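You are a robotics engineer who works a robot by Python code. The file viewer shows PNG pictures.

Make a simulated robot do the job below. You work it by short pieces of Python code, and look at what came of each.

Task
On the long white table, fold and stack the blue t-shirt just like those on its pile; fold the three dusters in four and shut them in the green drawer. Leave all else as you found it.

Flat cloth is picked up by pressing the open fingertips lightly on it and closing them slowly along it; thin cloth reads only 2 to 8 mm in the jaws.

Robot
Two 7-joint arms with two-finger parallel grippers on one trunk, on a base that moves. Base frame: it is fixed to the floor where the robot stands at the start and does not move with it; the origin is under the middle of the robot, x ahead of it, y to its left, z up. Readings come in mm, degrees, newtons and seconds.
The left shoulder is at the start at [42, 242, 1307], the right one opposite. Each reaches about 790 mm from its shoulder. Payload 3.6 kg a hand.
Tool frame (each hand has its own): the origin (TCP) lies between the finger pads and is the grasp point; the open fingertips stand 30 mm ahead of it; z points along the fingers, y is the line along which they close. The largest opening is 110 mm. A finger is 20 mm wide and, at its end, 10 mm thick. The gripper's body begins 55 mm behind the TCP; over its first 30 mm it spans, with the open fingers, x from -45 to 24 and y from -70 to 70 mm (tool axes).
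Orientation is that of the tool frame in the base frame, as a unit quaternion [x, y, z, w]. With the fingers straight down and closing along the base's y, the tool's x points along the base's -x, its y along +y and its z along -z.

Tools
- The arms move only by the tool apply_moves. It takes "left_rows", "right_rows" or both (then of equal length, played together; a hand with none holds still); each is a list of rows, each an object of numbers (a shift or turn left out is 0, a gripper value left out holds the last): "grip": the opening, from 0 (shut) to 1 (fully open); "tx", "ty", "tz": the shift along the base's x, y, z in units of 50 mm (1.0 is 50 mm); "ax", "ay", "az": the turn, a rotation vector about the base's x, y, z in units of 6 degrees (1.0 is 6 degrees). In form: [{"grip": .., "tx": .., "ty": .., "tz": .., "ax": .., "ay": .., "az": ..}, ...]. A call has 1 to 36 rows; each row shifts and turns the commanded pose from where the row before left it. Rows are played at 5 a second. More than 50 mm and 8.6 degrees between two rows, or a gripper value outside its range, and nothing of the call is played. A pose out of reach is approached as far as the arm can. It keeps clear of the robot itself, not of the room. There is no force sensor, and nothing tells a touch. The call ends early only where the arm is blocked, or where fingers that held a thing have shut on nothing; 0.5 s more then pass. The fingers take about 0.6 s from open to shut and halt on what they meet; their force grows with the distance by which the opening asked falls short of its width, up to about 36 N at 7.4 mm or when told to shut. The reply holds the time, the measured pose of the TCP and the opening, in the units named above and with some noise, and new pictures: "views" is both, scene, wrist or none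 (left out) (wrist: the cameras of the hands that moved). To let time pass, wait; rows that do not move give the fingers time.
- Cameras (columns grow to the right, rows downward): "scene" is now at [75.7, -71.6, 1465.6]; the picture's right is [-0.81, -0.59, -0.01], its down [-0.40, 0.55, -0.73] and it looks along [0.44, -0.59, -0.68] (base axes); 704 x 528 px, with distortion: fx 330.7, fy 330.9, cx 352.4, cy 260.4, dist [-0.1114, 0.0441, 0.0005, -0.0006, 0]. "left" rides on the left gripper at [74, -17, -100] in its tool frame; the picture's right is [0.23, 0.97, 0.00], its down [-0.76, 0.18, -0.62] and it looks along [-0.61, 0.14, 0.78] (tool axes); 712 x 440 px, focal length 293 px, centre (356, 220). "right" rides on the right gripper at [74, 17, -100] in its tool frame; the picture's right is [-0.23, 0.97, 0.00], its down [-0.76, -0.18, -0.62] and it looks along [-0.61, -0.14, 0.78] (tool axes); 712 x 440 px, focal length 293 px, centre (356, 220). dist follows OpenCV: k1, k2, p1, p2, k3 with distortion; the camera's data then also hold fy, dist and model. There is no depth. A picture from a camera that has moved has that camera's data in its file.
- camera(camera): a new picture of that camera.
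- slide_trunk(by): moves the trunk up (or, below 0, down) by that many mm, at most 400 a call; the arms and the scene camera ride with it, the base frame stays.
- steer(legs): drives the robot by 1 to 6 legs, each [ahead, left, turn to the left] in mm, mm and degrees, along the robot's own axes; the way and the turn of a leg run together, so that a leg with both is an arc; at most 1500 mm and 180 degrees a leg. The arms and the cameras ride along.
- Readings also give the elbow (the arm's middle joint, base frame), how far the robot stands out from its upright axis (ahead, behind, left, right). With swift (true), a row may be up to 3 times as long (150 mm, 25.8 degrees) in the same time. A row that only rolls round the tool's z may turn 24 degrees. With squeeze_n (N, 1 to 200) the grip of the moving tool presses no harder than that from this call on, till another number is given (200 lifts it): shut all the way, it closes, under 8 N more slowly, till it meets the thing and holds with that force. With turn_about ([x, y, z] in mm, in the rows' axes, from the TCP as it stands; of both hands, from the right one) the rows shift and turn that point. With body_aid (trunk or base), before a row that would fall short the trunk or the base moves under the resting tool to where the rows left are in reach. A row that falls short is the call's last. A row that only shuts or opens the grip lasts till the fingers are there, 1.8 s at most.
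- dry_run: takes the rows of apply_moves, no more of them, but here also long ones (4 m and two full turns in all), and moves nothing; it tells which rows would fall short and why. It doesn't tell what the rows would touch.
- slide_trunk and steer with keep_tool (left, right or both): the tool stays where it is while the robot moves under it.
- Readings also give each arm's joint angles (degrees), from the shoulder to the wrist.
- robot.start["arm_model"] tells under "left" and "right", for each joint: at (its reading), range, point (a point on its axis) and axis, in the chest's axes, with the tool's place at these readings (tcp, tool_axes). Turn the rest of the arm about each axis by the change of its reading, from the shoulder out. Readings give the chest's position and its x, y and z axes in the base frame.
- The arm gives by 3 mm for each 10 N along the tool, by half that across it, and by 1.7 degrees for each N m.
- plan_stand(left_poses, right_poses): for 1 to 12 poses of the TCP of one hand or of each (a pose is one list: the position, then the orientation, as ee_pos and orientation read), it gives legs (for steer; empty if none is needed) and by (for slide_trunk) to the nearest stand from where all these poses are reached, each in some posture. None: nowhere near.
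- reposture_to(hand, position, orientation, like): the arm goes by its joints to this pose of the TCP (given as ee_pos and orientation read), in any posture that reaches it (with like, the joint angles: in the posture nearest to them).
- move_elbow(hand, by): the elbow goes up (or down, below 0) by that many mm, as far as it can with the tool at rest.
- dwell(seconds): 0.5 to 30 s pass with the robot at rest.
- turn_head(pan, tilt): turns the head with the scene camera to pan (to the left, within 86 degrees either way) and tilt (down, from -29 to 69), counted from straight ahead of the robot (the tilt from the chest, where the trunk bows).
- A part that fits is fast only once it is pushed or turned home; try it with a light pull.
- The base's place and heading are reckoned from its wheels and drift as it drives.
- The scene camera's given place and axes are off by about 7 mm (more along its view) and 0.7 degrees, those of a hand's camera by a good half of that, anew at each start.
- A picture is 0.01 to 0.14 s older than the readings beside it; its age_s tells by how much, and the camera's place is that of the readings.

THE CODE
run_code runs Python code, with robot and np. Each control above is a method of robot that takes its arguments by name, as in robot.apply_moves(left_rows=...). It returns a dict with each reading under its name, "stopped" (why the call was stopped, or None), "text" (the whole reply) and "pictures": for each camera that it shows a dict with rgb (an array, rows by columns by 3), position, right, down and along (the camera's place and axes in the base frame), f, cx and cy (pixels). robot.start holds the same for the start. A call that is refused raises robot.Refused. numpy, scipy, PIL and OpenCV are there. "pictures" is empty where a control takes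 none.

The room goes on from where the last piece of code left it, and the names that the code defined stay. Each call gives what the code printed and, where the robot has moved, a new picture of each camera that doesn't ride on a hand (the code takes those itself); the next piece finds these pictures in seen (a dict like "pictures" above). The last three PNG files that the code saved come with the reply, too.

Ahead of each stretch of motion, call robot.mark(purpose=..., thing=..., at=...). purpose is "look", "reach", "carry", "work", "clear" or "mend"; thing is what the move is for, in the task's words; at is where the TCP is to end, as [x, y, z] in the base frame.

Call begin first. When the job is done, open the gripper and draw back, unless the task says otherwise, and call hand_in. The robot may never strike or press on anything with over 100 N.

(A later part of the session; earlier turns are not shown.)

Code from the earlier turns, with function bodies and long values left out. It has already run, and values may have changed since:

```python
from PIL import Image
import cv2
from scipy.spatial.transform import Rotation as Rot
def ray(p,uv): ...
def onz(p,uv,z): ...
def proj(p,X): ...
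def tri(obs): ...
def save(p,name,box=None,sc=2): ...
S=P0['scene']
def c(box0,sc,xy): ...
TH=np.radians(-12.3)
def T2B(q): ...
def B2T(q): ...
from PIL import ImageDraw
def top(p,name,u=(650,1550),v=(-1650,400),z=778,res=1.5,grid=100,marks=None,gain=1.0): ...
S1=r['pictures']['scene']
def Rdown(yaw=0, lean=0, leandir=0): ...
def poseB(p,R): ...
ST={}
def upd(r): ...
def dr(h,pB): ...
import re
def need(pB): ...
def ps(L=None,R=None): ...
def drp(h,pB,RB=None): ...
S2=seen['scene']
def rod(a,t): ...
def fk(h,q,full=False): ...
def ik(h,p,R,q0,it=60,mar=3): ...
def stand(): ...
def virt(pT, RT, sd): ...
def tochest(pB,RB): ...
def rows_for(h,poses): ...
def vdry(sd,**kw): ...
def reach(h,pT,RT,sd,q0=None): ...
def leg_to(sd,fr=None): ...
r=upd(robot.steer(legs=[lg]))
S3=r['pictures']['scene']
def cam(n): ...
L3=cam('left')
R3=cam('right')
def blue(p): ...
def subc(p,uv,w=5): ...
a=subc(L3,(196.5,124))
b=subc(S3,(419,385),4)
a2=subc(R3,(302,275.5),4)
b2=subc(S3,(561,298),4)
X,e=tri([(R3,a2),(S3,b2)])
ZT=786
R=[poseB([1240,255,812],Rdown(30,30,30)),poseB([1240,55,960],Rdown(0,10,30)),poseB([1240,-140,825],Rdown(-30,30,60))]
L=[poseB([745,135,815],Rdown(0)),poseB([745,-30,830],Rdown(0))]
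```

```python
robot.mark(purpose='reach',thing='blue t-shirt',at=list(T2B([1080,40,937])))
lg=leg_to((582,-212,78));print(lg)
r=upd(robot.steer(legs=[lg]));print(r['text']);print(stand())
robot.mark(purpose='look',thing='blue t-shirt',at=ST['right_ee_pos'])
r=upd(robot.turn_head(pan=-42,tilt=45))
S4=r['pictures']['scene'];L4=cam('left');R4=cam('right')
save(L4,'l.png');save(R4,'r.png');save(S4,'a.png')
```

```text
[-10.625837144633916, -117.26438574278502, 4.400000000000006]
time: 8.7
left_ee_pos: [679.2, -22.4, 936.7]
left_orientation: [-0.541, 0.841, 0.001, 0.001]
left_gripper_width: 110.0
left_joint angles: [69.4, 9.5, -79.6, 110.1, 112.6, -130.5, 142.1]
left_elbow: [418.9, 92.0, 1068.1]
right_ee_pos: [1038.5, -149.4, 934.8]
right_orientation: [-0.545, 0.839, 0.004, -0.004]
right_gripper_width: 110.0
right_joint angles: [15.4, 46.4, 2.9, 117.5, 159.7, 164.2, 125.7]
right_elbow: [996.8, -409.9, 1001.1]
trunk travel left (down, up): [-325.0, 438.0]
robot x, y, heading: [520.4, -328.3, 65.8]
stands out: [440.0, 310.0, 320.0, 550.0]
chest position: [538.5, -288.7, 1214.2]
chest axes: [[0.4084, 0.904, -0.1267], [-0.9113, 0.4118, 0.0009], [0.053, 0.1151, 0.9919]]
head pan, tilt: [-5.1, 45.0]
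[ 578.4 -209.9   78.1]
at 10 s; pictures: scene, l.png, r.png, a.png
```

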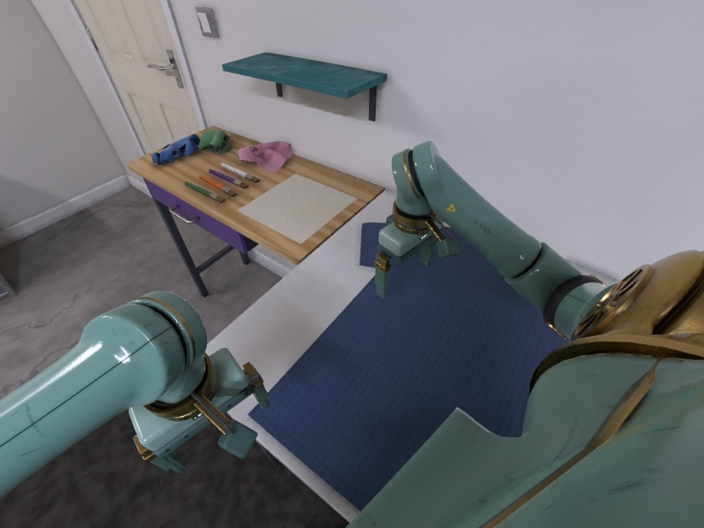

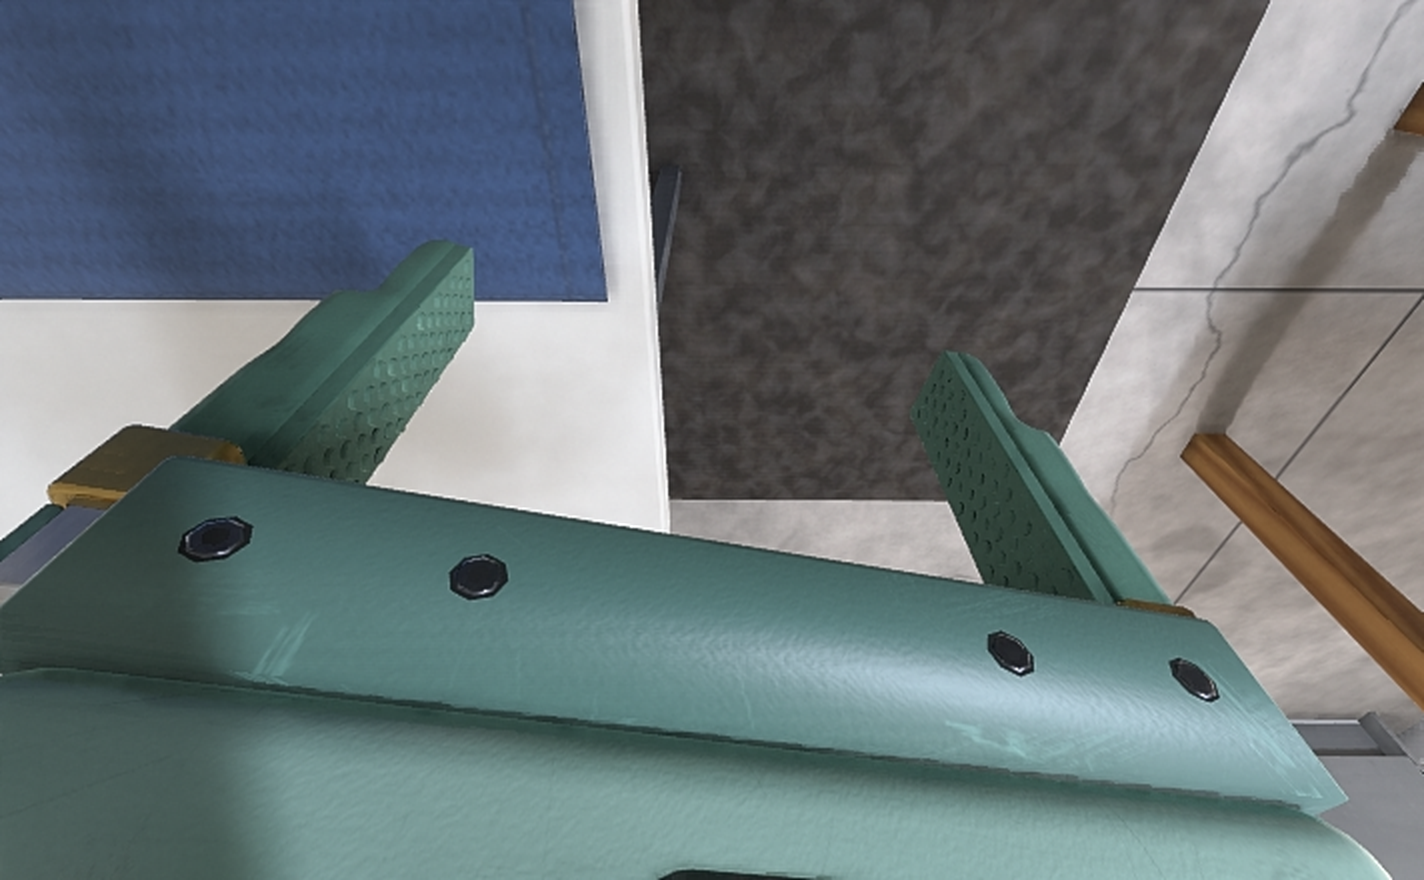

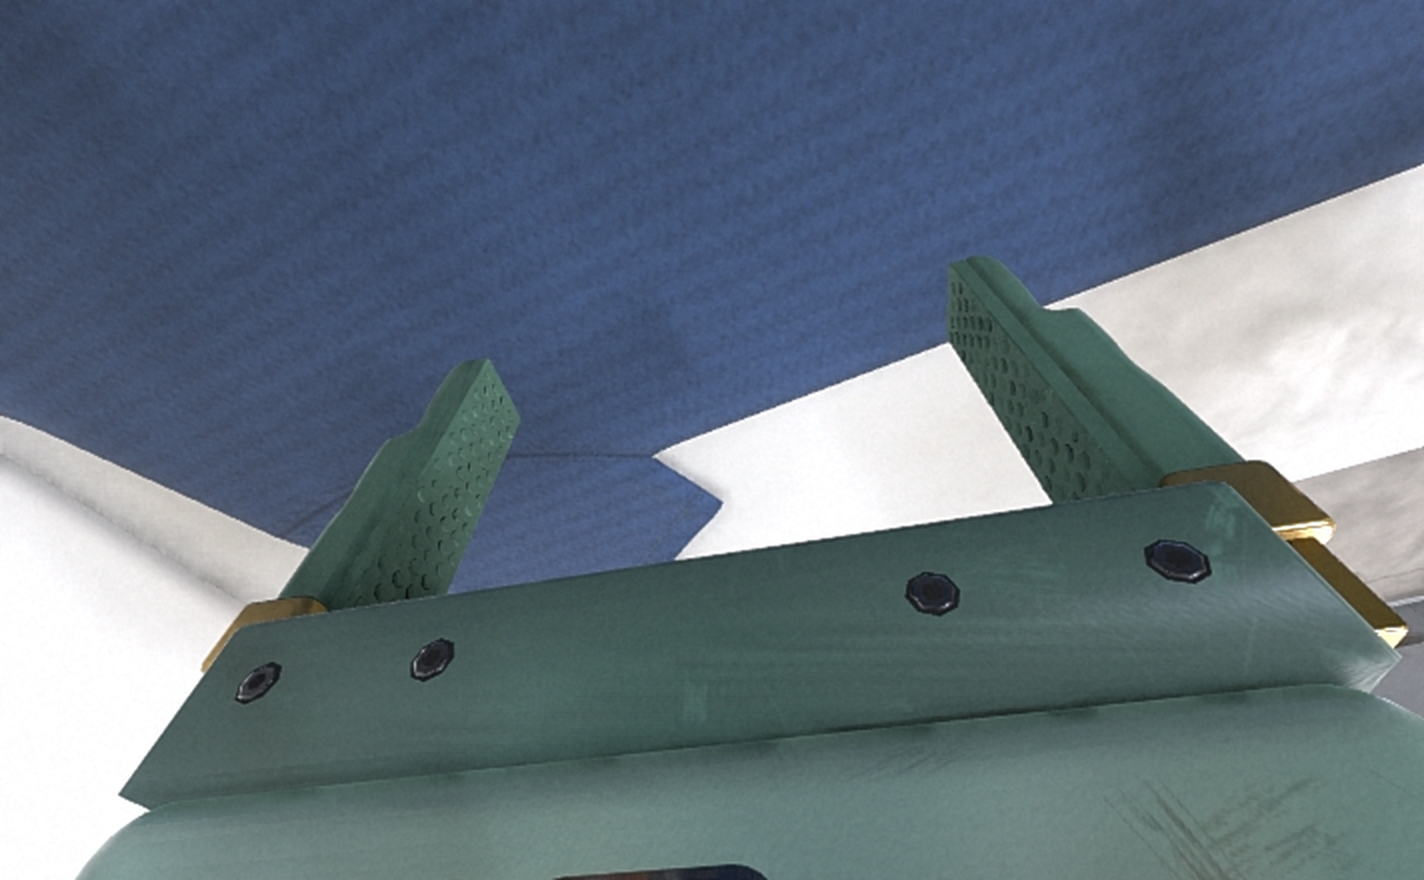

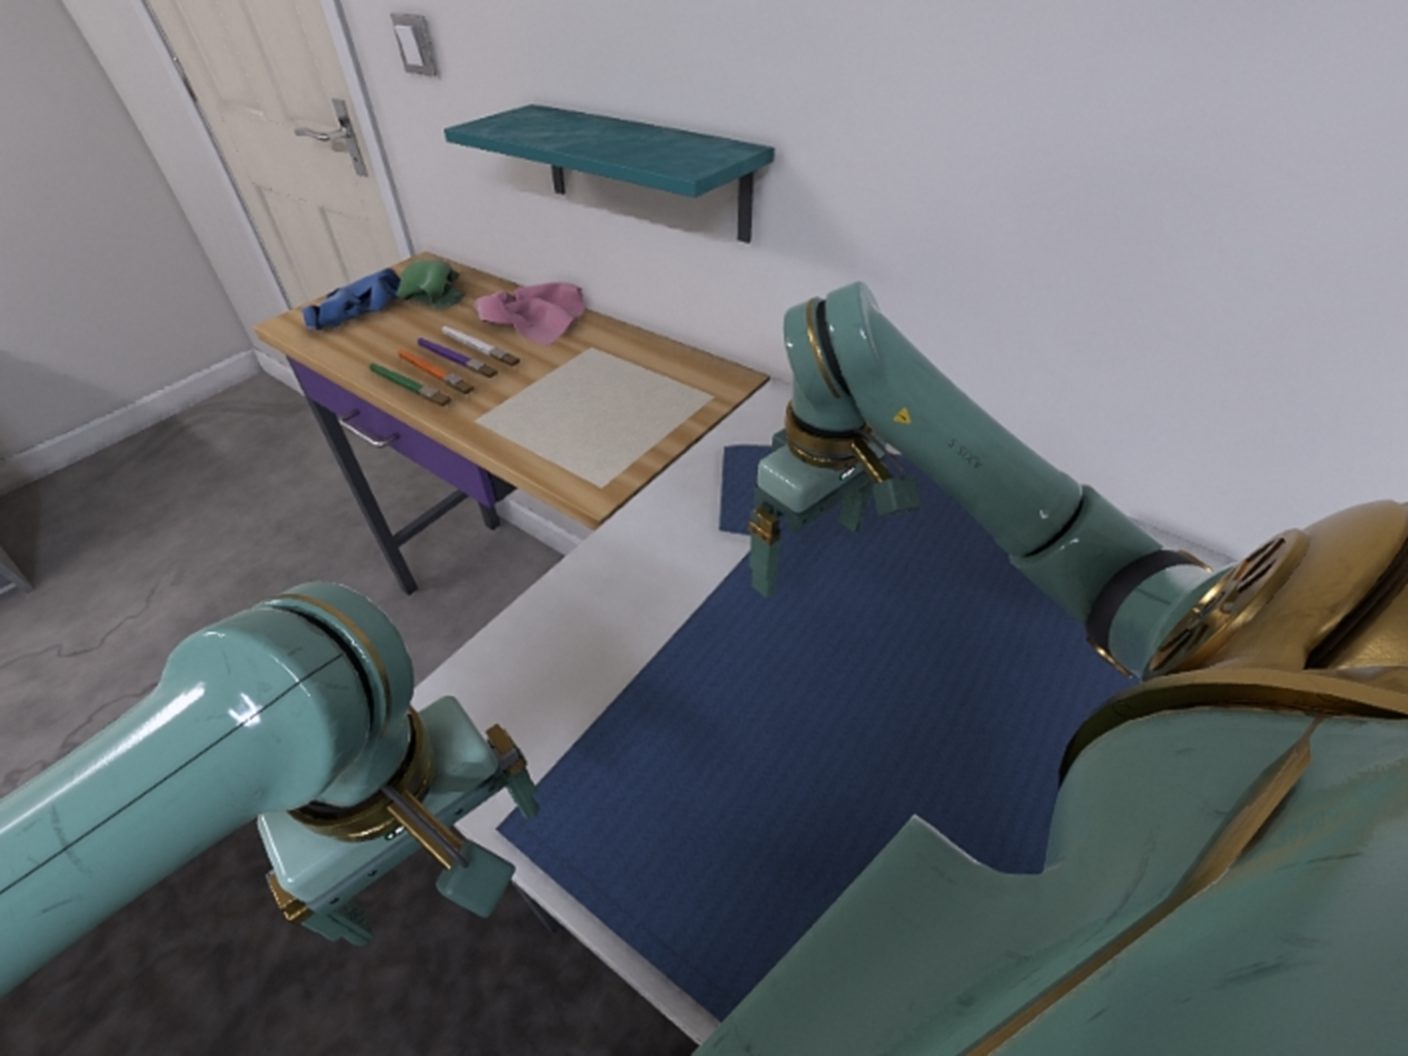

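```python
def T(p,uv,z=None): return B2T(onz(p,uv,ZT if z is None else z))[0]
h4=subc(L4,(303,150),4);hs4=subc(S4,(248.5,414),3)
print('hem L',T(L4,h4),'S',T(S4,hs4),'tri L3/L4',B2T(tri([(L3,a),(L4,h4)])[0]),tri([(L3,a),(L4,h4)])[1])
p4=subc(R4,(326,227.5),4);l4=subc(R4,(361,251),4)
print('pit',T(R4,p4),'low',T(R4,l4),'S low',T(S4,subc(S4,(359.5,265),3)),'S tip',T(S4,subc(S4,(361.5,222.5),3)))
print('tri R3/R4',B2T(tri([(R3,a2),(R4,l4)])[0]),B2T(tri([(R3,subc(R3,(265.5,257.5),4)),(R4,p4)])[0]))
def cur(h): return B2T(ST[h+'_ee_pos']),Rot.from_euler('z',-TH)*Rot.from_quat(ST[h+'_orientation'])
def rx(a): return Rot.from_euler('x',a,degrees=True)
def ry(a): return Rot.from_euler('y',a,degrees=True)
def rz(a): return Rot.from_euler('z',a,degrees=True)
def G(yaw=0,fwd=0,side=0):
    # yaw about z; fwd: fingers lean along tool -x (away from camera); side: fingers lean towards +y of the yawed frame
    return rz(yaw)*rx(side)*ry(-fwd)*Rot.from_quat([0,1,0,0])
def tip2tcp(p,R): return np.array(p,float)-30*R.apply([0,0,1])
def dry(**kw): return vdry(stand(),**kw)
print(G(0,30,0).apply([0,0,1])*10,G(0,0,30).apply([0,0,1])*10)
for sl in (0,15,25):
    Lp=[([745,135,880],G(0)),([745,135,815],G(0)),([745,55,890],G(0,0,sl/2)),([745,-30-15*sl/30,830],G(0,0,sl))]
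    Rp=[([1240,255,880],G(30,30)),([1240,255,812],G(30,30)),([1240,55,980],G(0,30,15)),([1240,-150,830],G(-30,30,30))]
    print(sl,dry(left=Lp,right=Rp))
```

```text
hem L [715.8 166.6 786. ] S [720.1 173.9 786. ] tri L3/L4 [712.3 157.7 804.2] [0.2, 0.2]
pit [1130.5  182.   786. ] low [1109.9  231.7  786. ] S low [1128.3  226.2  786. ] S tip [1265.2  314.   786. ]
tri R3/R4 [1102.3  213.3  805.6] [1121.5  168.   805.2]
[ 5.   0.  -8.7] [ 0.   5.  -8.7]
0 every row is in reach
15 left hand would fall short: row 4 (row 4: the arm would meet the robot's body; short by 40.0 mm and 3.0 degrees; the last pose is in reach with the trunk moved by 50.0 mm; with body_aid the robot looks for a place from which the rows are in reach)
25 left hand would fall short: row 4 (row 4: the arm would meet the robot's body; short by 70.0 mm and 7.0 degrees; no clear posture reaches the last pose from here; it does with the base -100.0 mm ahead and 0.0 to the left; it does with the tool turned by [-29.0, 6.0, 0.0] degrees about the base axes; with body_aid the robot looks for a place from which the rows are in reach)
at 10 s; pictures: scene
```

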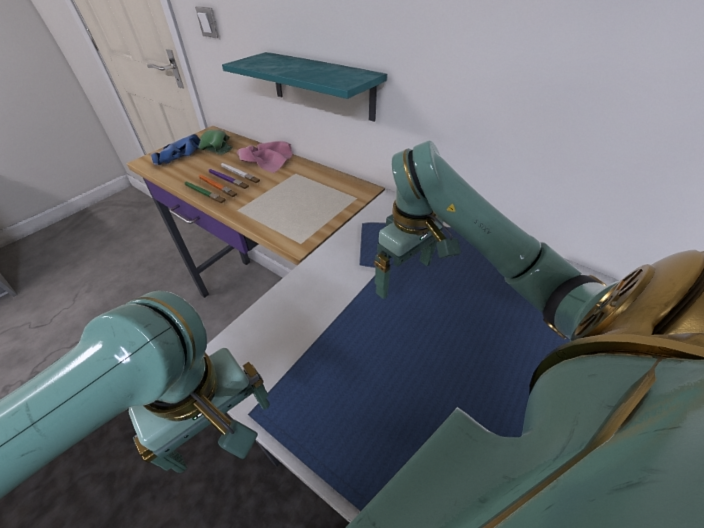

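```python
from scipy.interpolate import CubicSpline, PchipInterpolator
from scipy.spatial.transform import Slerp
CMD={}
def sync(h=None):
    for k in ([h] if h else ['left','right']): CMD[k]=(np.array(ST[k+'_ee_pos'],float),Rot.from_quat(ST[k+'_orientation']))
sync()
def cmd(h): return B2T(CMD[h][0]),rz(-np.degrees(TH))*CMD[h][1]
def plan(step=40,astep=7.5,ease=True,nmin=1,smooth=True,**kw):
    # kw: hand=[(pT,RT or None[,grip_mm]),...] same number of waypoints per hand
    n=max(len(v) for v in kw.values());W={}
    for h,w in kw.items():
        p,R=cmd(h);P=[p];Q=[R];Gs=[ST[h+'_gripper_width']];has=[False]
        for x in w:
            P.append(np.array(x[0],float) if x[0] is not None else P[-1]);Q.append(x[1] if len(x)>1 and x[1] is not None else Q[-1])
            g=x[2] if len(x)>2 else None;has.append(g is not None);Gs.append(g if g is not None else Gs[-1])
        assert len(w)==n
        W[h]=(np.array(P),Rot.concatenate(Q),np.array(Gs,float),has)
    seg=np.full(n,1e-3)
    for h,(P,Q,Gs,has) in W.items():
        seg=np.maximum(seg,np.linalg.norm(np.diff(P,axis=0),axis=1)/step)
        seg=np.maximum(seg,np.degrees((Q[1:]*Q[:-1].inv()).magnitude())/astep)
    ts=np.r_[0,np.cumsum(seg)];N=max(nmin,int(np.ceil(ts[-1]+(1 if ease and ts[-1]>2 else 0))))
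    while True:
        w=np.ones(N)
        if ease and N>3: w[0]=w[-1]=0.5
        t=np.minimum(np.cumsum(w)/w.sum()*ts[-1],ts[-1]);out={};ok=True
        for h,(P,Q,Gs,has) in W.items():
            if smooth and n>1:
                d=np.diff(P,axis=0)/seg[:,None];m=np.zeros_like(P);m[0]=d[0];m[-1]=d[-1]
                for i in range(1,n): m[i]=np.where(d[i-1]*d[i]>0,2*d[i-1]*d[i]/(d[i-1]+d[i]+1e-12),0)
                from scipy.interpolate import CubicHermiteSpline
                X=CubicHermiteSpline(ts,P,m)(t)
            else: X=np.stack([np.interp(t,ts,P[:,k]) for k in range(3)],1)
            Rr=Slerp(ts,Q)(t);g=np.interp(t,ts,Gs);idx=np.minimum(np.searchsorted(ts,t-1e-9),n)
            p,R=CMD[h];rows=[]
            for i in range(N):
                pB=T2B(X[i]);RB=rz(np.degrees(TH))*Rr[i];d=pB-p;rv=np.degrees((RB*R.inv()).as_rotvec())
                if np.linalg.norm(d)>49.5 or np.linalg.norm(rv)>8.5: ok=False
                row=dict(tx=float(d[0]/50),ty=float(d[1]/50),tz=float(d[2]/50),ax=float(rv[0]/6),ay=float(rv[1]/6),az=float(rv[2]/6))
                if has[idx[i]]: row['grip']=float(np.clip(g[i]/110,0,1))
                rows.append(row);p,R=pB,RB
            out[h]=(rows,(p,R))
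        if ok: return out
        N+=1
def show():
    for h in('left','right'):
        p,R=cur(h);pc,Rc=cmd(h)
        print(h,'at',p,'err',p-pc,'ang %.1f'%np.degrees((R*Rc.inv()).magnitude()),'w',ST[h+'_gripper_width'],'q',np.round(ST[h+'_joint angles']).astype(int),'elb',B2T(ST[h+'_elbow']).round())
def chk(**kw):
    pl=plan(**kw);return robot.dry_run(**{h+'_rows':v[0][:36] for h,v in pl.items()})['text'],len(list(pl.values())[0][0])
def play(pl,quiet=False,**opt):
    N=len(list(pl.values())[0][0]);bad=False
    for i in range(0,N,36):
        r=upd(robot.apply_moves(**{h+'_rows':v[0][i:i+36] for h,v in pl.items()},**opt))
        extra=[l for l in r['text'].split('\n') if not re.match(r'(time|left_|right_|trunk travel|robot x|stands out|chest|head)',l)]
        if extra or r['stopped']: print('NOTE',r['stopped'],extra)
        if r['stopped'] or any('out of reach' in l or 'short' in l for l in extra): bad=True;break
    if bad:
        for h in pl: sync(h)
    else:
        for h,v in pl.items(): CMD[h]=v[1]
    if not quiet: show()
    return not bad
def mark(purpose,thing,pT): robot.mark(purpose=purpose,thing=thing,at=[float(x) for x in T2B(np.array(pT,float))])
def go(purpose=None,thing=None,opt=None,force=False,quiet=False,**kw):
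    pl=plan(**kw)
    t=robot.dry_run(**{h+'_rows':v[0][:36] for h,v in pl.items()})['text']
    if 'every row' not in t and not force:
        print('NOT PLAYED:',t);return False
    if purpose:
        h='right' if 'right' in pl else 'left';robot.mark(purpose=purpose,thing=thing,at=[float(x) for x in pl[h][1][0]])
    return play(pl,quiet,**(opt or {}))
RL=G(0);RR=G(30,30)
go('reach','blue t-shirt',left=[([738,132,885],RL,60)],right=[(tip2tcp([1228,250,860],RR),RR,60)])
L5=cam('left');R5=cam('right');save(L5,'l.png');save(R5,'r.png')
```

```text
NOTE None ["left joints allow a turn about the tool's z of: [220.0, -120.0]", "right joints allow a turn about the tool's z of: [20.0, -360.0]"]
left at [738.1 132.  883.8] err [ 0.1 -0.  -1.2] ang 0.3 w 59.2 q [  53   -6  -69   89   96 -138   53] elb [ 457.  113. 1002.]
right at [1215.3  242.4  884.6] err [ 0.3 -0.1 -1.4] ang 0.3 w 59.2 q [ 47   7  35  71 129  93 163] elb [924.   2. 988.]
at 14 s; pictures: scene, l.png, r.png
```

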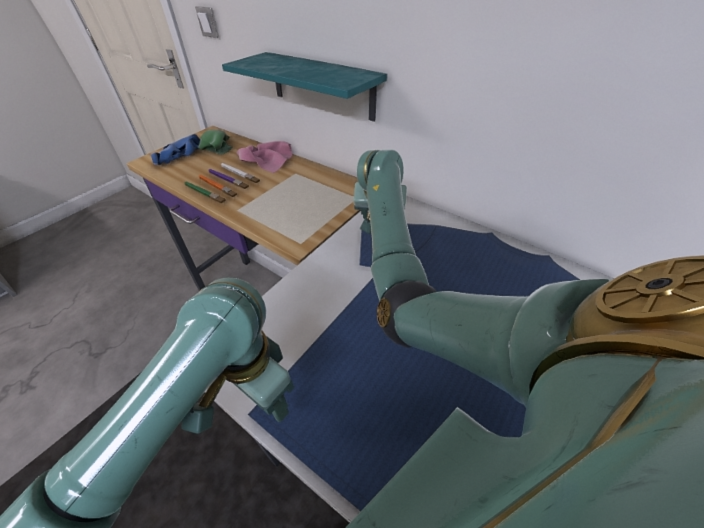

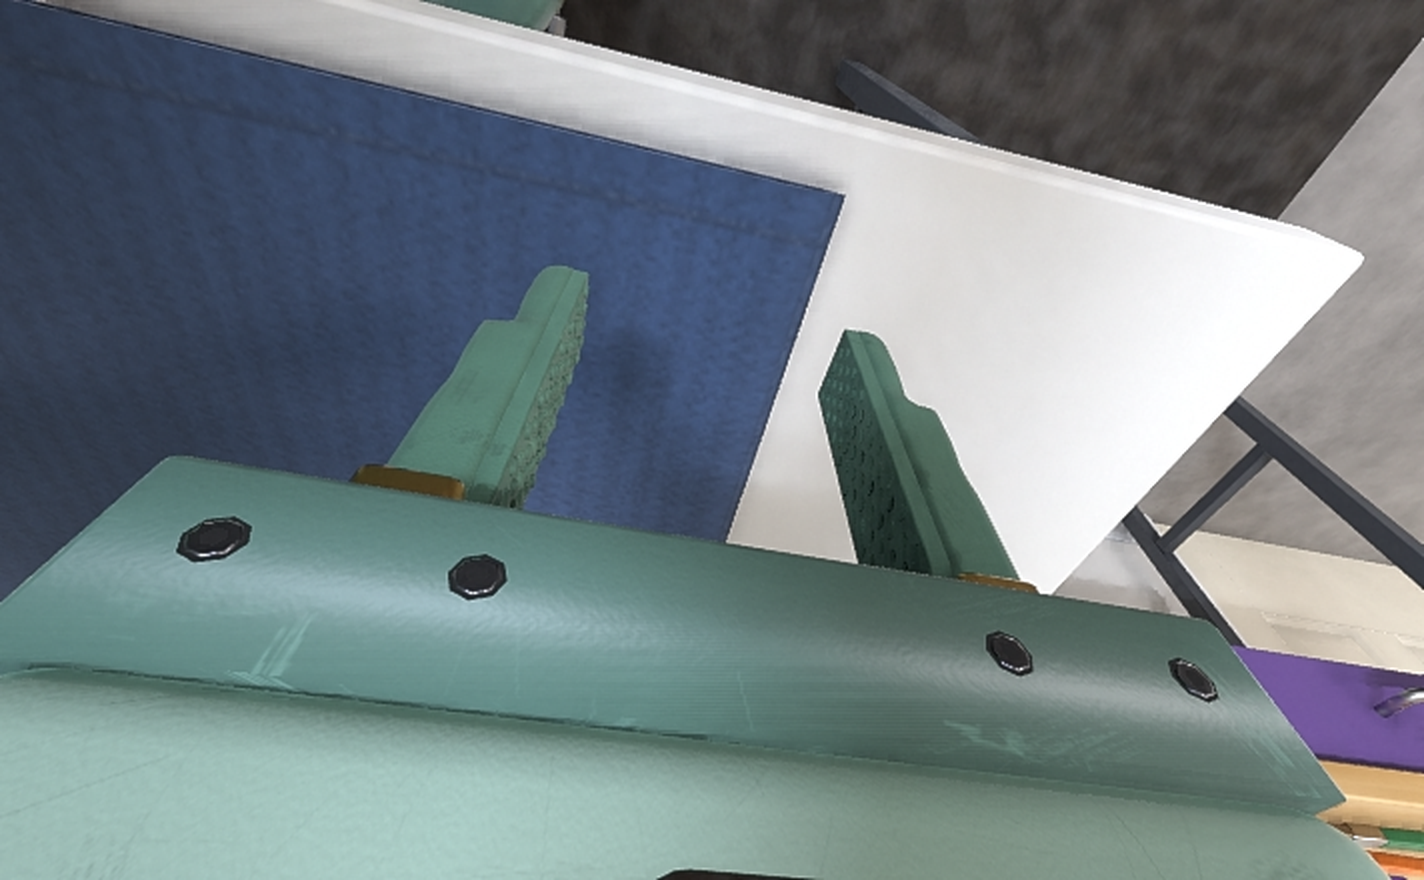

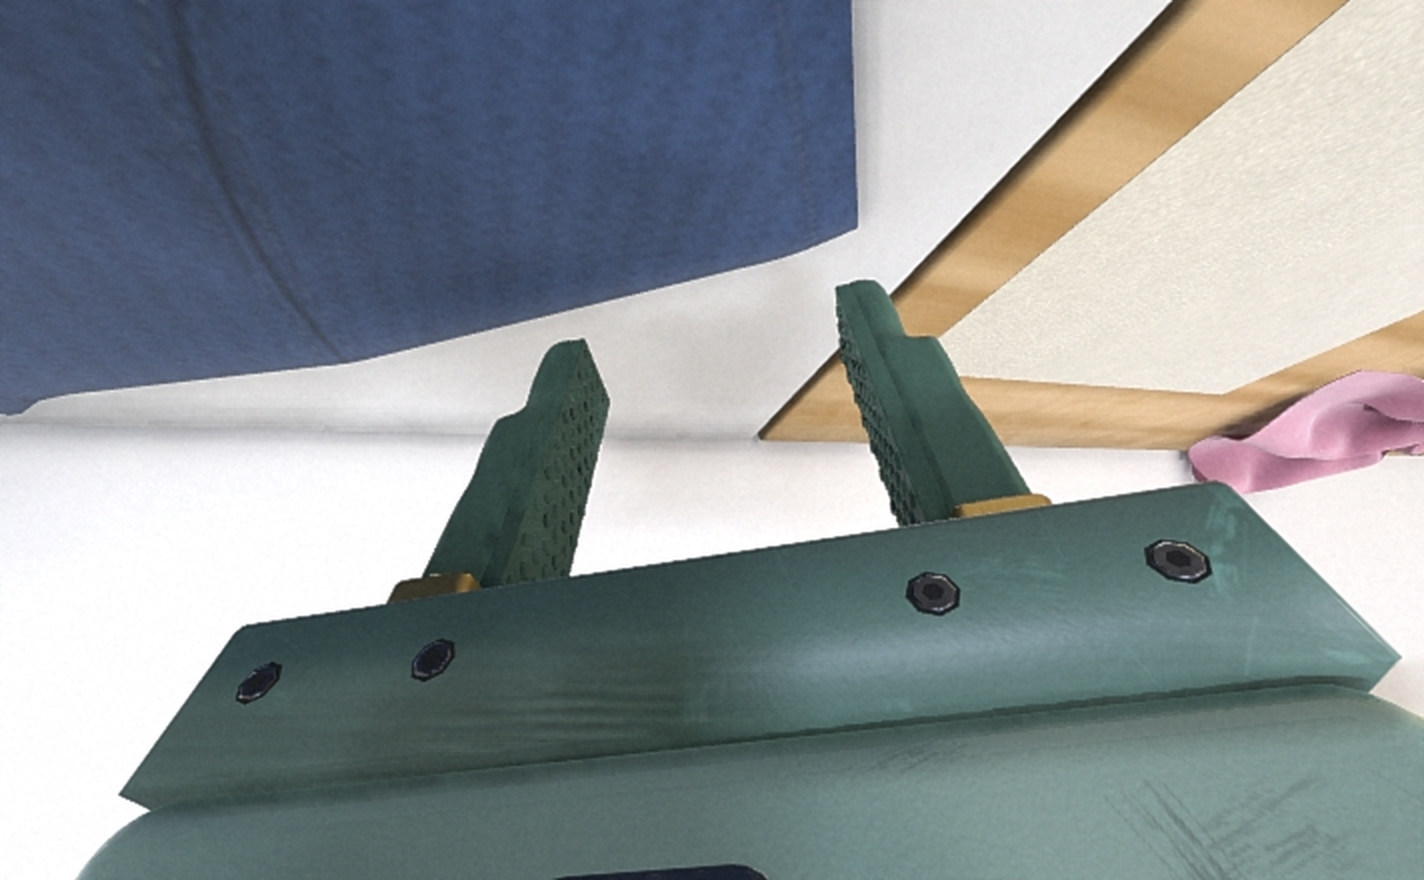

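```python
h5=subc(L5,(422,97),4);X,e=tri([(L4,h4),(L5,h5)]);print('hem',B2T(X),e)
X,e=tri([(L4,h4),(L5,h5),(S4,hs4)]);print('hem+S',B2T(X),e)
t5=subc(R5,(428,113.5),4);X,e=tri([(R5,t5),(S4,subc(S4,(361.5,222.5),3))]);print('tip',B2T(X),e)
X,e=tri([(R5,(173,181)),(R4,(140,268))]);print('seam',B2T(X),e)
for z in(780,790,800):print(z,'tip',T(R5,t5,z),'edge',T(R5,(426,0),z),'hem',T(L5,h5,z),T(L4,h4,z),'tabcorner',T(L5,(680.5,128.5),z))
def toolpts(h,pts):
    return np.array(ST[h+'_ee_pos'])+Rot.from_quat(ST[h+'_orientation']).apply(pts)
w=59.2/2
print(proj(L5,toolpts('left',[[10,-w,30],[-10,-w,30],[10,w,30],[-10,w,30]]))*2+1)
print(proj(R5,toolpts('right',[[10,-w,30],[-10,-w,30],[10,w,30],[-10,w,30]]))*2+1)
```

```text
hem [716.8 175.1 766.2] [2.6, 2.6]
hem+S [718.3 176.9 768.2] [1.9, 5.2, 5.8]
tip [1150.2  236.3  893.4] [2.4, 2.4]
seam [1356.8  136.9  795. ] [0.7, 0.7]
780 tip [1255.1  327.2  780. ] edge [1182.4  281.   780. ] hem [711.1 170.7 780. ] [716.9 169.4 780. ] tabcorner [689.3 357.4 780. ]
790 tip [1245.6  318.9  790. ] edge [1177.5  275.7  790. ] hem [708.8 168.  790. ] [715.  164.7 790. ] tabcorner [688.1 345.5 790. ]
800 tip [1236.1  310.7  800. ] edge [1172.7  270.5  800. ] hem [706.5 165.3 800. ] [713.2 159.9 800. ] tabcorner [686.9 333.7 800. ]
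[[601.7 292.3]
 [593.  363.3]
 [837.  342.6]
 [810.9 406. ]]
[[590.4 343.4]
 [616.5 407. ]
 [826.6 292.9]
 [835.1 364. ]]
at 14 s; pictures: none, as the robot has not moved
```

```python
def tile(items,name,half=14,sc=10,cols=5):
    W=2*half*sc;rows=(len(items)+cols-1)//cols;I=Image.new('RGB',(W*cols,W*rows));d=ImageDraw.Draw(I)
    for i,(p,uv,lab) in enumerate(items):
        M=np.array([[sc,0,W/2-sc*uv[0]],[0,sc,W/2-sc*uv[1]]],float)
        t=cv2.warpAffine(p['rgb'],M,(W,W),flags=cv2.INTER_CUBIC);t=np.clip(255*(t/255.)**0.7,0,255).astype(np.uint8)
        x0=(i%cols)*W;y0=(i//cols)*W;I.paste(Image.fromarray(t),(x0,y0))
        d.line([(x0+W/2-6,y0+W/2),(x0+W/2+6,y0+W/2)],fill='red');d.line([(x0+W/2,y0+W/2-6),(x0+W/2,y0+W/2+6)],fill='red');d.text((x0+3,y0+3),lab,fill='red')
    I.save(name)
PICS={'S':(S,'scene',0),'S1':(S1,'scene',0),'S2':(S2,'scene',0),'S3':(S3,'scene',1),'L3':(L3,'left',1),'R3':(R3,'right',1),'S4':(S4,'scene',2),'L4':(L4,'left',2),'R4':(R4,'right',2),'L5':(L5,'left',2),'R5':(R5,'right',2)}
OB=[('S','hemL',(101.3,372)),('S','hemR',(283,269.5)),('S','pitL',(72.3,274.7)),('S','lowL',(54.7,286)),('S','tipL',(18,275.2)),('S','tipR',(239.8,184.7)),('S','FL',(10.7,431.8)),
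('S1','hemL',(332,271.3)),('S1','hemR',(514,288)),('S1','pitL',(351,190.5)),('S1','lowL',(337,191.3)),('S1','tipL',(322,172.3)),('S1','tipR',(517,186.7)),('S1','FL',(271.3,271)),
('S3','hemL',(417.5,385.3)),('S3','lowL',(560.4,298.1)),('S3','tipL',(573.5,258.3)),
('L3','hemL',(196.5,124)),('R3','pitL',(265,257.3)),('R3','lowL',(302.9,275.6)),
('S4','hemL',tuple(hs4)),('S4','lowL',(359.5,265)),('S4','tipL',(361.5,222.5)),
('L4','hemL',tuple(h4)),('R4','pitL',tuple(p4)),('R4','lowL',tuple(l4)),('R4','seam',(140,267.5)),
('L5','hemL',tuple(h5)),('L5','FL',(681,128.5)),('R5','tipL',tuple(t5)),('R5','seam',(173,181))]
tile([(PICS[a][0],uv,a+' '+b) for a,b,uv in OB],'a.png',half=10,sc=9,cols=8)
FO=[('left',L4,110,(1,-1),(236,123.5)),('left',L4,110,(-1,-1),(236,163.5)),('left',L4,110,(1,1),(472,175)),('left',L4,110,(-1,1),(455,206)),
('right',R4,110,(1,-1),(243.5,179)),('right',R4,110,(-1,-1),(259.5,209.5)),('right',R4,110,(1,1),(473.5,131)),('right',R4,110,(-1,1),(473,167)),
('left',L5,59.2,(1,-1),(293.5,135.5)),('left',L5,59.2,(1,1),(422.5,164.5)),('left',L5,59.2,(-1,1),(409,197)),
('right',R5,59.2,(1,-1),(291.3,169)),('right',R5,59.2,(-1,-1),(304,200)),('right',R5,59.2,(1,1),(417.5,142.5))]
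tile([(p,uv,h+str(sg)) for h,p,w,sg,uv in FO],'b.png',half=10,sc=9,cols=8)
```

```text
at 14 s; pictures: a.png, b.png
```

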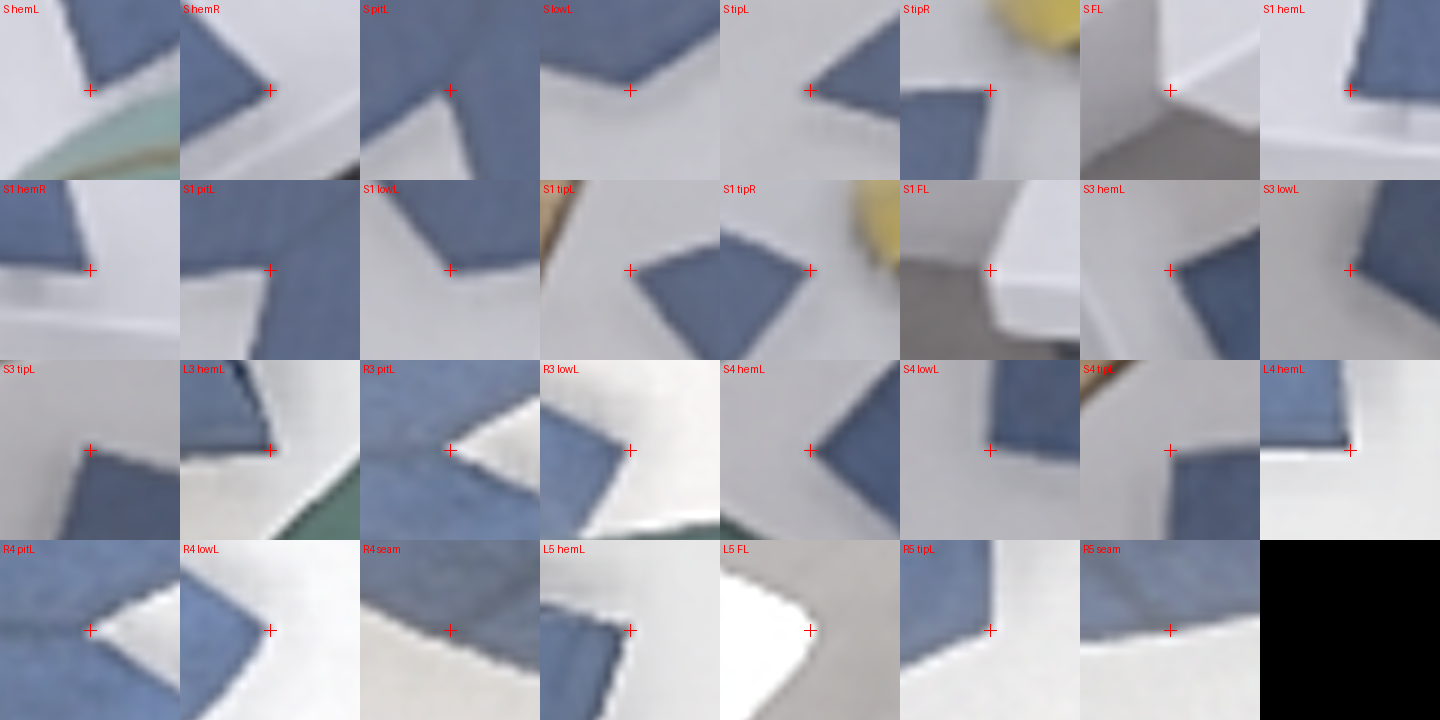

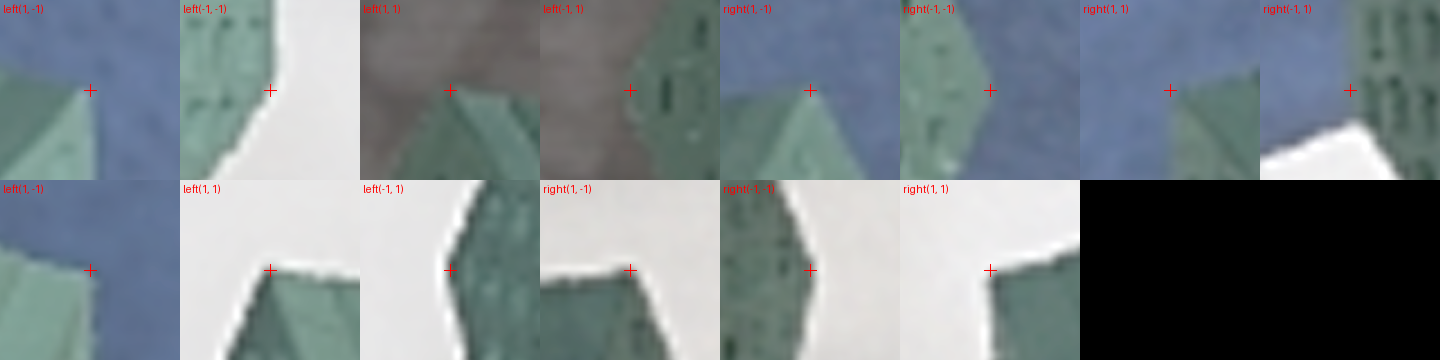

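```python
from scipy.optimize import least_squares
CAL={k:np.zeros(6) for k in('scene','left','right')}
def ortho(M):
    U,_,V=np.linalg.svd(M);return U@V
def corr(p,e,dr=None,dp=None):
    M=ortho(np.array([p['right'],p['down'],p['along']]).T);q=dict(p)
    pos=np.array(p['position'])+M@e[:3];M=M@Rot.from_rotvec(np.radians(e[3:])).as_matrix()
    if dp is not None: pos=pos+dp
    if dr is not None:
        c0=np.r_[dr[3:5],0];Rz=rz(dr[2]).as_matrix();pos=Rz@(pos-c0)+c0+[dr[0],dr[1],0];M=Rz@M
    q.update(position=pos,right=M[:,0],down=M[:,1],along=M[:,2]);return q
NOM={'left':dict(position=np.array([74,-17,-100.])),'right':dict(position=np.array([74,17,-100.]))}
for h,p in(('left',L5),('right',R5)):
    Ri=Rot.from_quat(ST[h+'_orientation']).inv()
    NOM[h]=dict(position=Ri.apply(p['position']-np.array(ST[h+'_ee_pos'])),right=Ri.apply(p['right']),down=Ri.apply(p['down']),along=Ri.apply(p['along']),f=p['f'],cx=p['cx'],cy=p['cy'])
    print(h,{k:np.round(v,3).tolist() for k,v in NOM[h].items()})
STN={0:(1,1),1:(423,-269),2:(520,-328)}
def bundle(OB,FO,ref,extra=None,zs=None,verbose=True):
    names=sorted({b for a,b,_ in OB});pics=sorted({a for a,b,_ in OB});sts=[k for k in sorted({PICS[a][2] for a in pics}) if k!=ref]
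    X0=[np.mean([onz(PICS[a][0],uv,ZT)[0][:2] for a,b,uv in OB if b==n],0) for n in names]
    x0=np.r_[np.zeros(18),ZT,0,30,10,np.zeros(3*len(sts)),np.zeros(3*len(pics)),np.ravel(X0)]
    def un(x):
        cal={k:x[6*i:6*i+6] for i,k in enumerate(('scene','left','right'))};i=22
        D={k:x[i+3*j:i+3*j+3] for j,k in enumerate(sts)};i+=3*len(sts)
        dp={k:x[i+3*j:i+3*j+3] for j,k in enumerate(pics)};i+=3*len(pics)
        return cal,x[18],x[19:22],D,dp,dict(zip(names,x[i:].reshape(-1,2)))
    def res(x):
        cal,z,fg,D,dp,X=un(x);o=[]
        C={a:corr(PICS[a][0],cal[PICS[a][1]],None if PICS[a][2]==ref else np.r_[D[PICS[a][2]],STN[PICS[a][2]]],dp[a]) for a in pics}
        for a,b,uv in OB: o+=list((proj(C[a],np.r_[X[b],z])[0]-uv)/0.7)
        N={h:corr(NOM[h],cal[h]) for h in NOM}
        for h,p,w,sg,uv in FO: o+=list((proj(N[h],[sg[0]*fg[2],sg[1]*(w/2+fg[0]),fg[1]])[0]-uv)/1.0)
        o+=list(cal['scene']/[4,4,7,.5,.5,.5])+list(cal['left']/[2.5,2.5,4,.3,.3,.3])+list(cal['right']/[2.5,2.5,4,.3,.3,.3])
        o+=list((fg-[0,30,10])/[1.5,1.5,1])
        for k in sts: o+=list(D[k]/[20,20,1.5])
        for a in pics: o+=list(dp[a]/(0.7 if PICS[a][1]=='scene' else 2))
        if zs: o.append((z-zs[0])/zs[1])
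        return np.array(o)
    sol=least_squares(res,x0);cal,z,fg,D,dp,X=un(sol.x)
    cov=np.linalg.inv(sol.jac.T@sol.jac)
    if verbose:
        print('cost',sol.cost,'n',len(sol.fun),'z',z,'+-',np.sqrt(cov[18,18]),'finger',fg)
        for k in cal: print(k,np.round(cal[k],2).tolist())
        print(D);print({a:v.round(1).tolist() for a,v in dp.items() if PICS[a][1]!='scene'})
        for n in names: print(n,B2T(X[n]))
    return cal,z,X
cal,z,X=bundle(OB,FO,2)
```

```text
left {'position': [73.425, -17.376, -100.963], 'right': [0.228, 0.974, -0.001], 'down': [-0.762, 0.178, -0.622], 'along': [-0.606, 0.142, 0.783], 'f': 293.2, 'cx': 356.0, 'cy': 220.0}
right {'position': [73.571, 16.753, -100.446], 'right': [-0.228, 0.974, -0.001], 'down': [-0.762, -0.179, -0.623], 'along': [-0.606, -0.141, 0.783], 'f': 293.2, 'cx': 356.0, 'cy': 220.0}
cost 14.059276380802714 n 147 z 798.8614358315358 +- 2.529892958219619 finger [ 1.5 29.4  9.7]
scene [0.42, 1.11, 0.8, -0.28, -0.66, -0.48]
left [-0.02, 2.54, 6.08, -0.14, 0.12, -0.05]
right [0.19, 1.2, 1.99, -0.11, -0.05, -0.16]
{0: array([-7.7,  1.3,  0.4]), 1: array([-0.7,  1.3,  0. ])}
{'L3': [-0.1, 0.5, 0.0], 'L4': [-0.1, 1.0, 0.4], 'L5': [-0.2, 0.1, 0.7], 'R3': [-0.0, -0.1, 0.2], 'R4': [0.8, -0.1, 0.6], 'R5': [-0.3, -2.1, -1.6]}
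FL [691.9 334.4]
hemL [712.1 166.7]
hemR [ 723.8 -328.7]
lowL [1107.3  222.7]
pitL [1126.6  175.6]
seam [1353.   137.1]
tipL [1238.7  309. ]
tipR [1252.5 -447.6]
at 14 s; pictures: none, as the robot has not moved
```

```python
CAL.update(cal);ZT=799
TH=np.radians(-11.0)
def cam(n): return corr(robot.camera(camera=n)['pictures'][n],CAL[n])
XT={k:B2T(v) for k,v in X.items()};print(XT,stand())
def P3(p,z): return np.r_[np.array(p,float)[:2],z]
e_=XT['tipL']-XT['lowL'];e_/=np.linalg.norm(e_);yawS=np.degrees(np.arctan2(e_[1],e_[0]));n_=np.array([-e_[1],e_[0]]);print(yawS)
OPEN=52
gL=XT['hemL']+[22,-(11+OPEN/2)]
gR=XT['tipL']-32*e_-(11+OPEN/2)*n_
RL=G(0);RR=G(yawS,25)
def low(R,w=0):
    # how far the lowest fingertip corner lies under the tip centre
    return -min(R.apply([sx*10,sy*(w/2+5),0])[2] for sx in(1,-1) for sy in(1,-1))
def at(p,z,R,w=0): return tip2tcp(P3(p,z+low(R,w)),R)
print(gL,gR,low(RR))
go('reach','blue t-shirt',step=25,left=[(at(gL,808,RL),RL,OPEN)],right=[(at(gR,808,RR),RR,OPEN)])
L6=cam('left');R6=cam('right');save(L6,'l.png');save(R6,'r.png')
```

```text
{'FL': array([699.4, 318.7]), 'hemL': array([715.7, 150.5]), 'hemR': array([ 716.1, -345.1]), 'lowL': array([1112.1,  197.6]), 'pitL': array([1130.3,  150. ]), 'seam': array([1355.8,  106.4]), 'tipL': array([1245.4,  280.8]), 'tipR': array([1242. , -475.9])} [ 573.5 -223.    76.8]
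31.98423590654552
[737.7 113.5] [1237.8  232.5] 4.2261826174069945
NOTE None ["left joints allow a turn about the tool's z of: [210.0, -130.0]", "right joints allow a turn about the tool's z of: [10.0, -350.0]"]
left at [736.7 113.3 836.8] err [-0.9 -0.2 -1.2] ang 0.2 w 52.2 q [  47   -5  -69   86   84 -130   45] elb [453.  82. 979.]
right at [1227.   225.6  837.8] err [-0.1 -0.2 -1.6] ang 0.2 w 52.2 q [ 52   9  40  55 130  83 164] elb [ 939.   -7. 1008.]
at 15 s; pictures: scene, l.png, r.png
```

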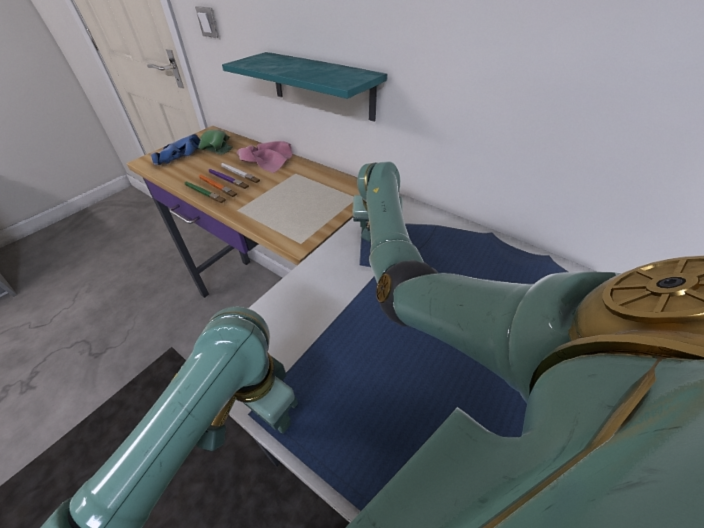

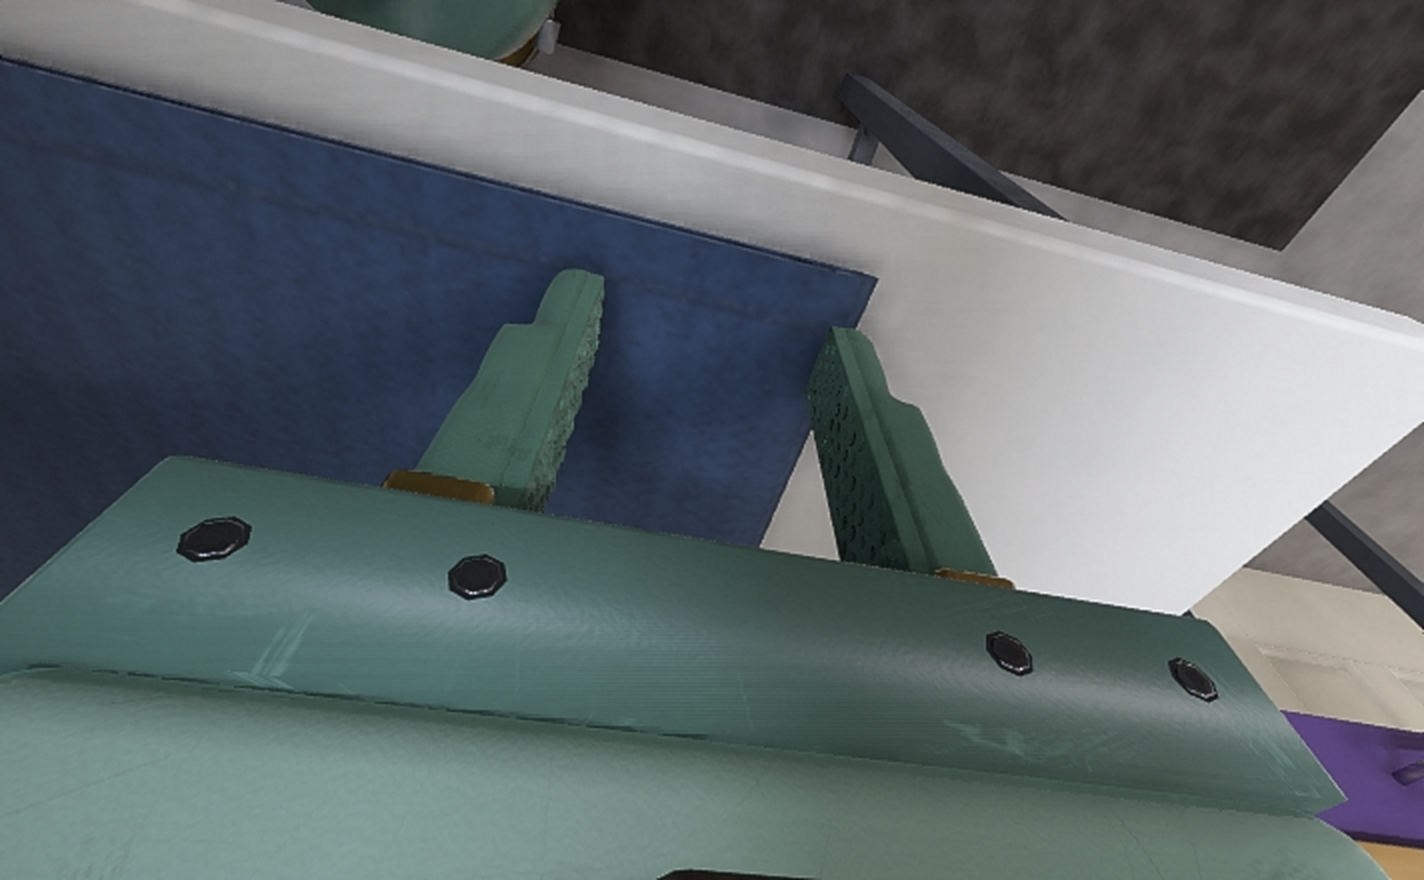

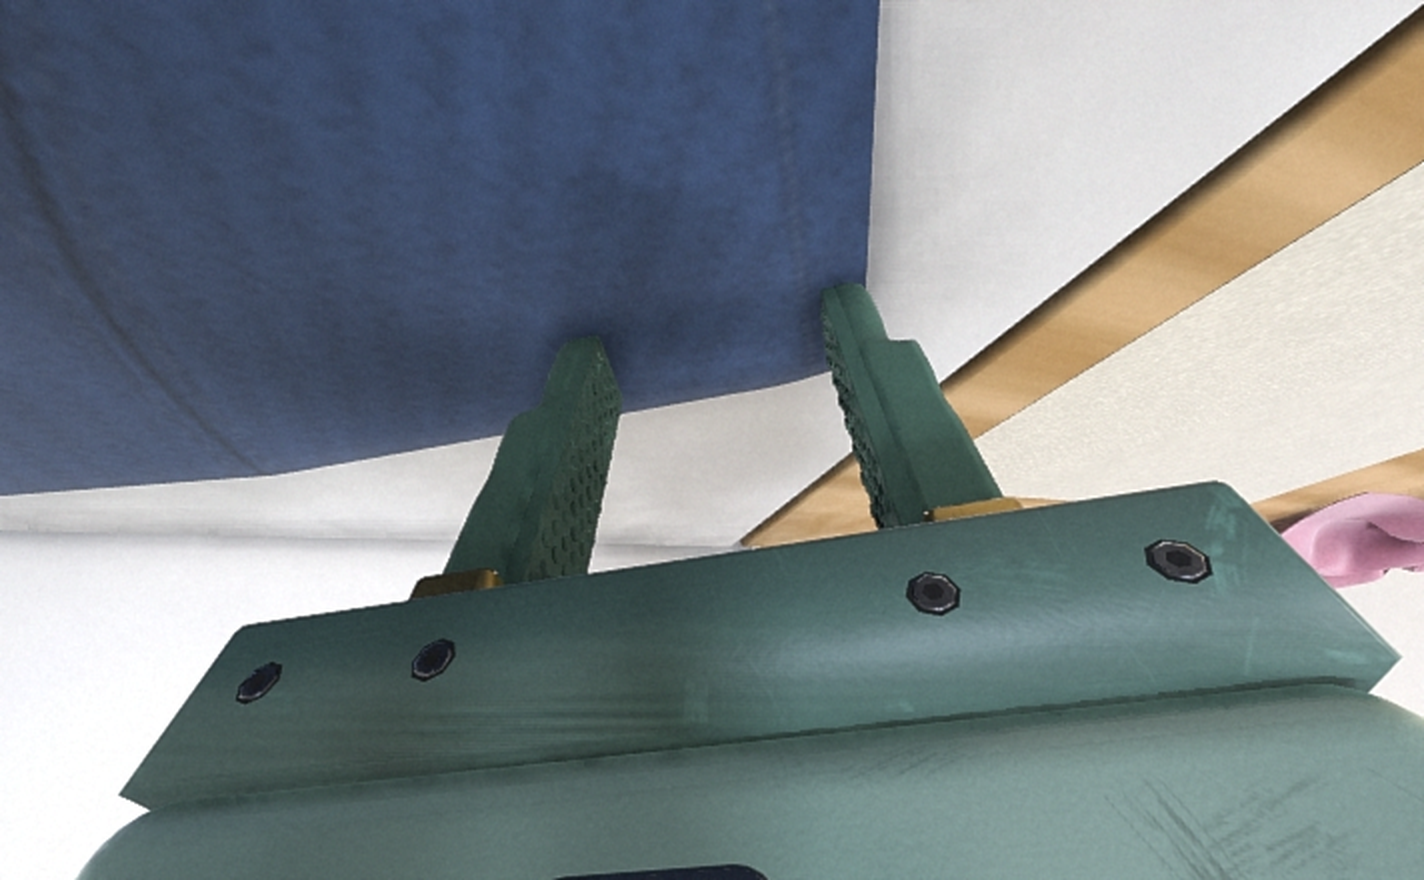

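```python
def play(pl,quiet=False,**opt):
    N=len(list(pl.values())[0][0]);bad=False
    for i in range(0,N,36):
        r=upd(robot.apply_moves(**{h+'_rows':v[0][i:i+36] for h,v in pl.items()},**opt))
        extra=[l for l in r['text'].split('\n') if not re.match(r'(time|left_|right_|trunk travel|robot x|stands out|chest|head|\w+ joints allow)',l)]
        if extra or r['stopped']: print('NOTE',r['stopped'],extra)
        if r['stopped'] or any('out of reach' in l or 'short' in l for l in extra): bad=True;break
    if bad:
        for h in pl: sync(h)
    else:
        for h,v in pl.items(): CMD[h]=v[1]
    if not quiet: show()
    return not bad
def errz(h): return cur(h)[0][2]-cmd(h)[0][2]
def tipz(h,c=False):
    p,R=cmd(h) if c else cur(h);return (p+30*R.apply([0,0,1]))[2]-low(R,ST[h+'_gripper_width'])
def touch(hs,steps=(4,3,2,2,2,2),thr=1.3,base=None):
    e0=base or {h:errz(h) for h in hs};act=list(hs)
    for d in steps:
        play(plan(**{h:[(cmd(h)[0]-[0,0,d],None)] for h in act}),True)
        print({h:('cmd %.1f'%tipz(h,True),'meas %.1f'%tipz(h),'lag %.1f'%(errz(h)-e0[h])) for h in act})
        act=[h for h in act if errz(h)-e0[h]<thr]
        if not act: break
print('hem',T(L6,subc(L6,(438.5,138.5),4)),B2T(tri([(corr(L5,CAL['left']),h5),(L6,subc(L6,(438.5,138.5),4))])[0]))
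mark('reach','blue t-shirt',at(gR,798,RR))
touch(['left','right'])
L7=cam('left');R7=cam('right');save(L7,'l.png',(200,60,520,280),4);save(R7,'r.png',(200,60,520,280),4)
```

```text
hem [716.3 149.8 799. ] [715.6 149.6 800.2]
{'left': ('cmd 804.0', 'meas 803.5', 'lag 0.8'), 'right': ('cmd 804.0', 'meas 803.4', 'lag 1.1')}
{'left': ('cmd 801.0', 'meas 800.0', 'lag 0.3'), 'right': ('cmd 801.0', 'meas 802.7', 'lag 3.3')}
{'left': ('cmd 799.0', 'meas 798.5', 'lag 0.8')}
{'left': ('cmd 797.0', 'meas 798.3', 'lag 2.6')}
at 17 s; pictures: scene, l.png, r.png
```

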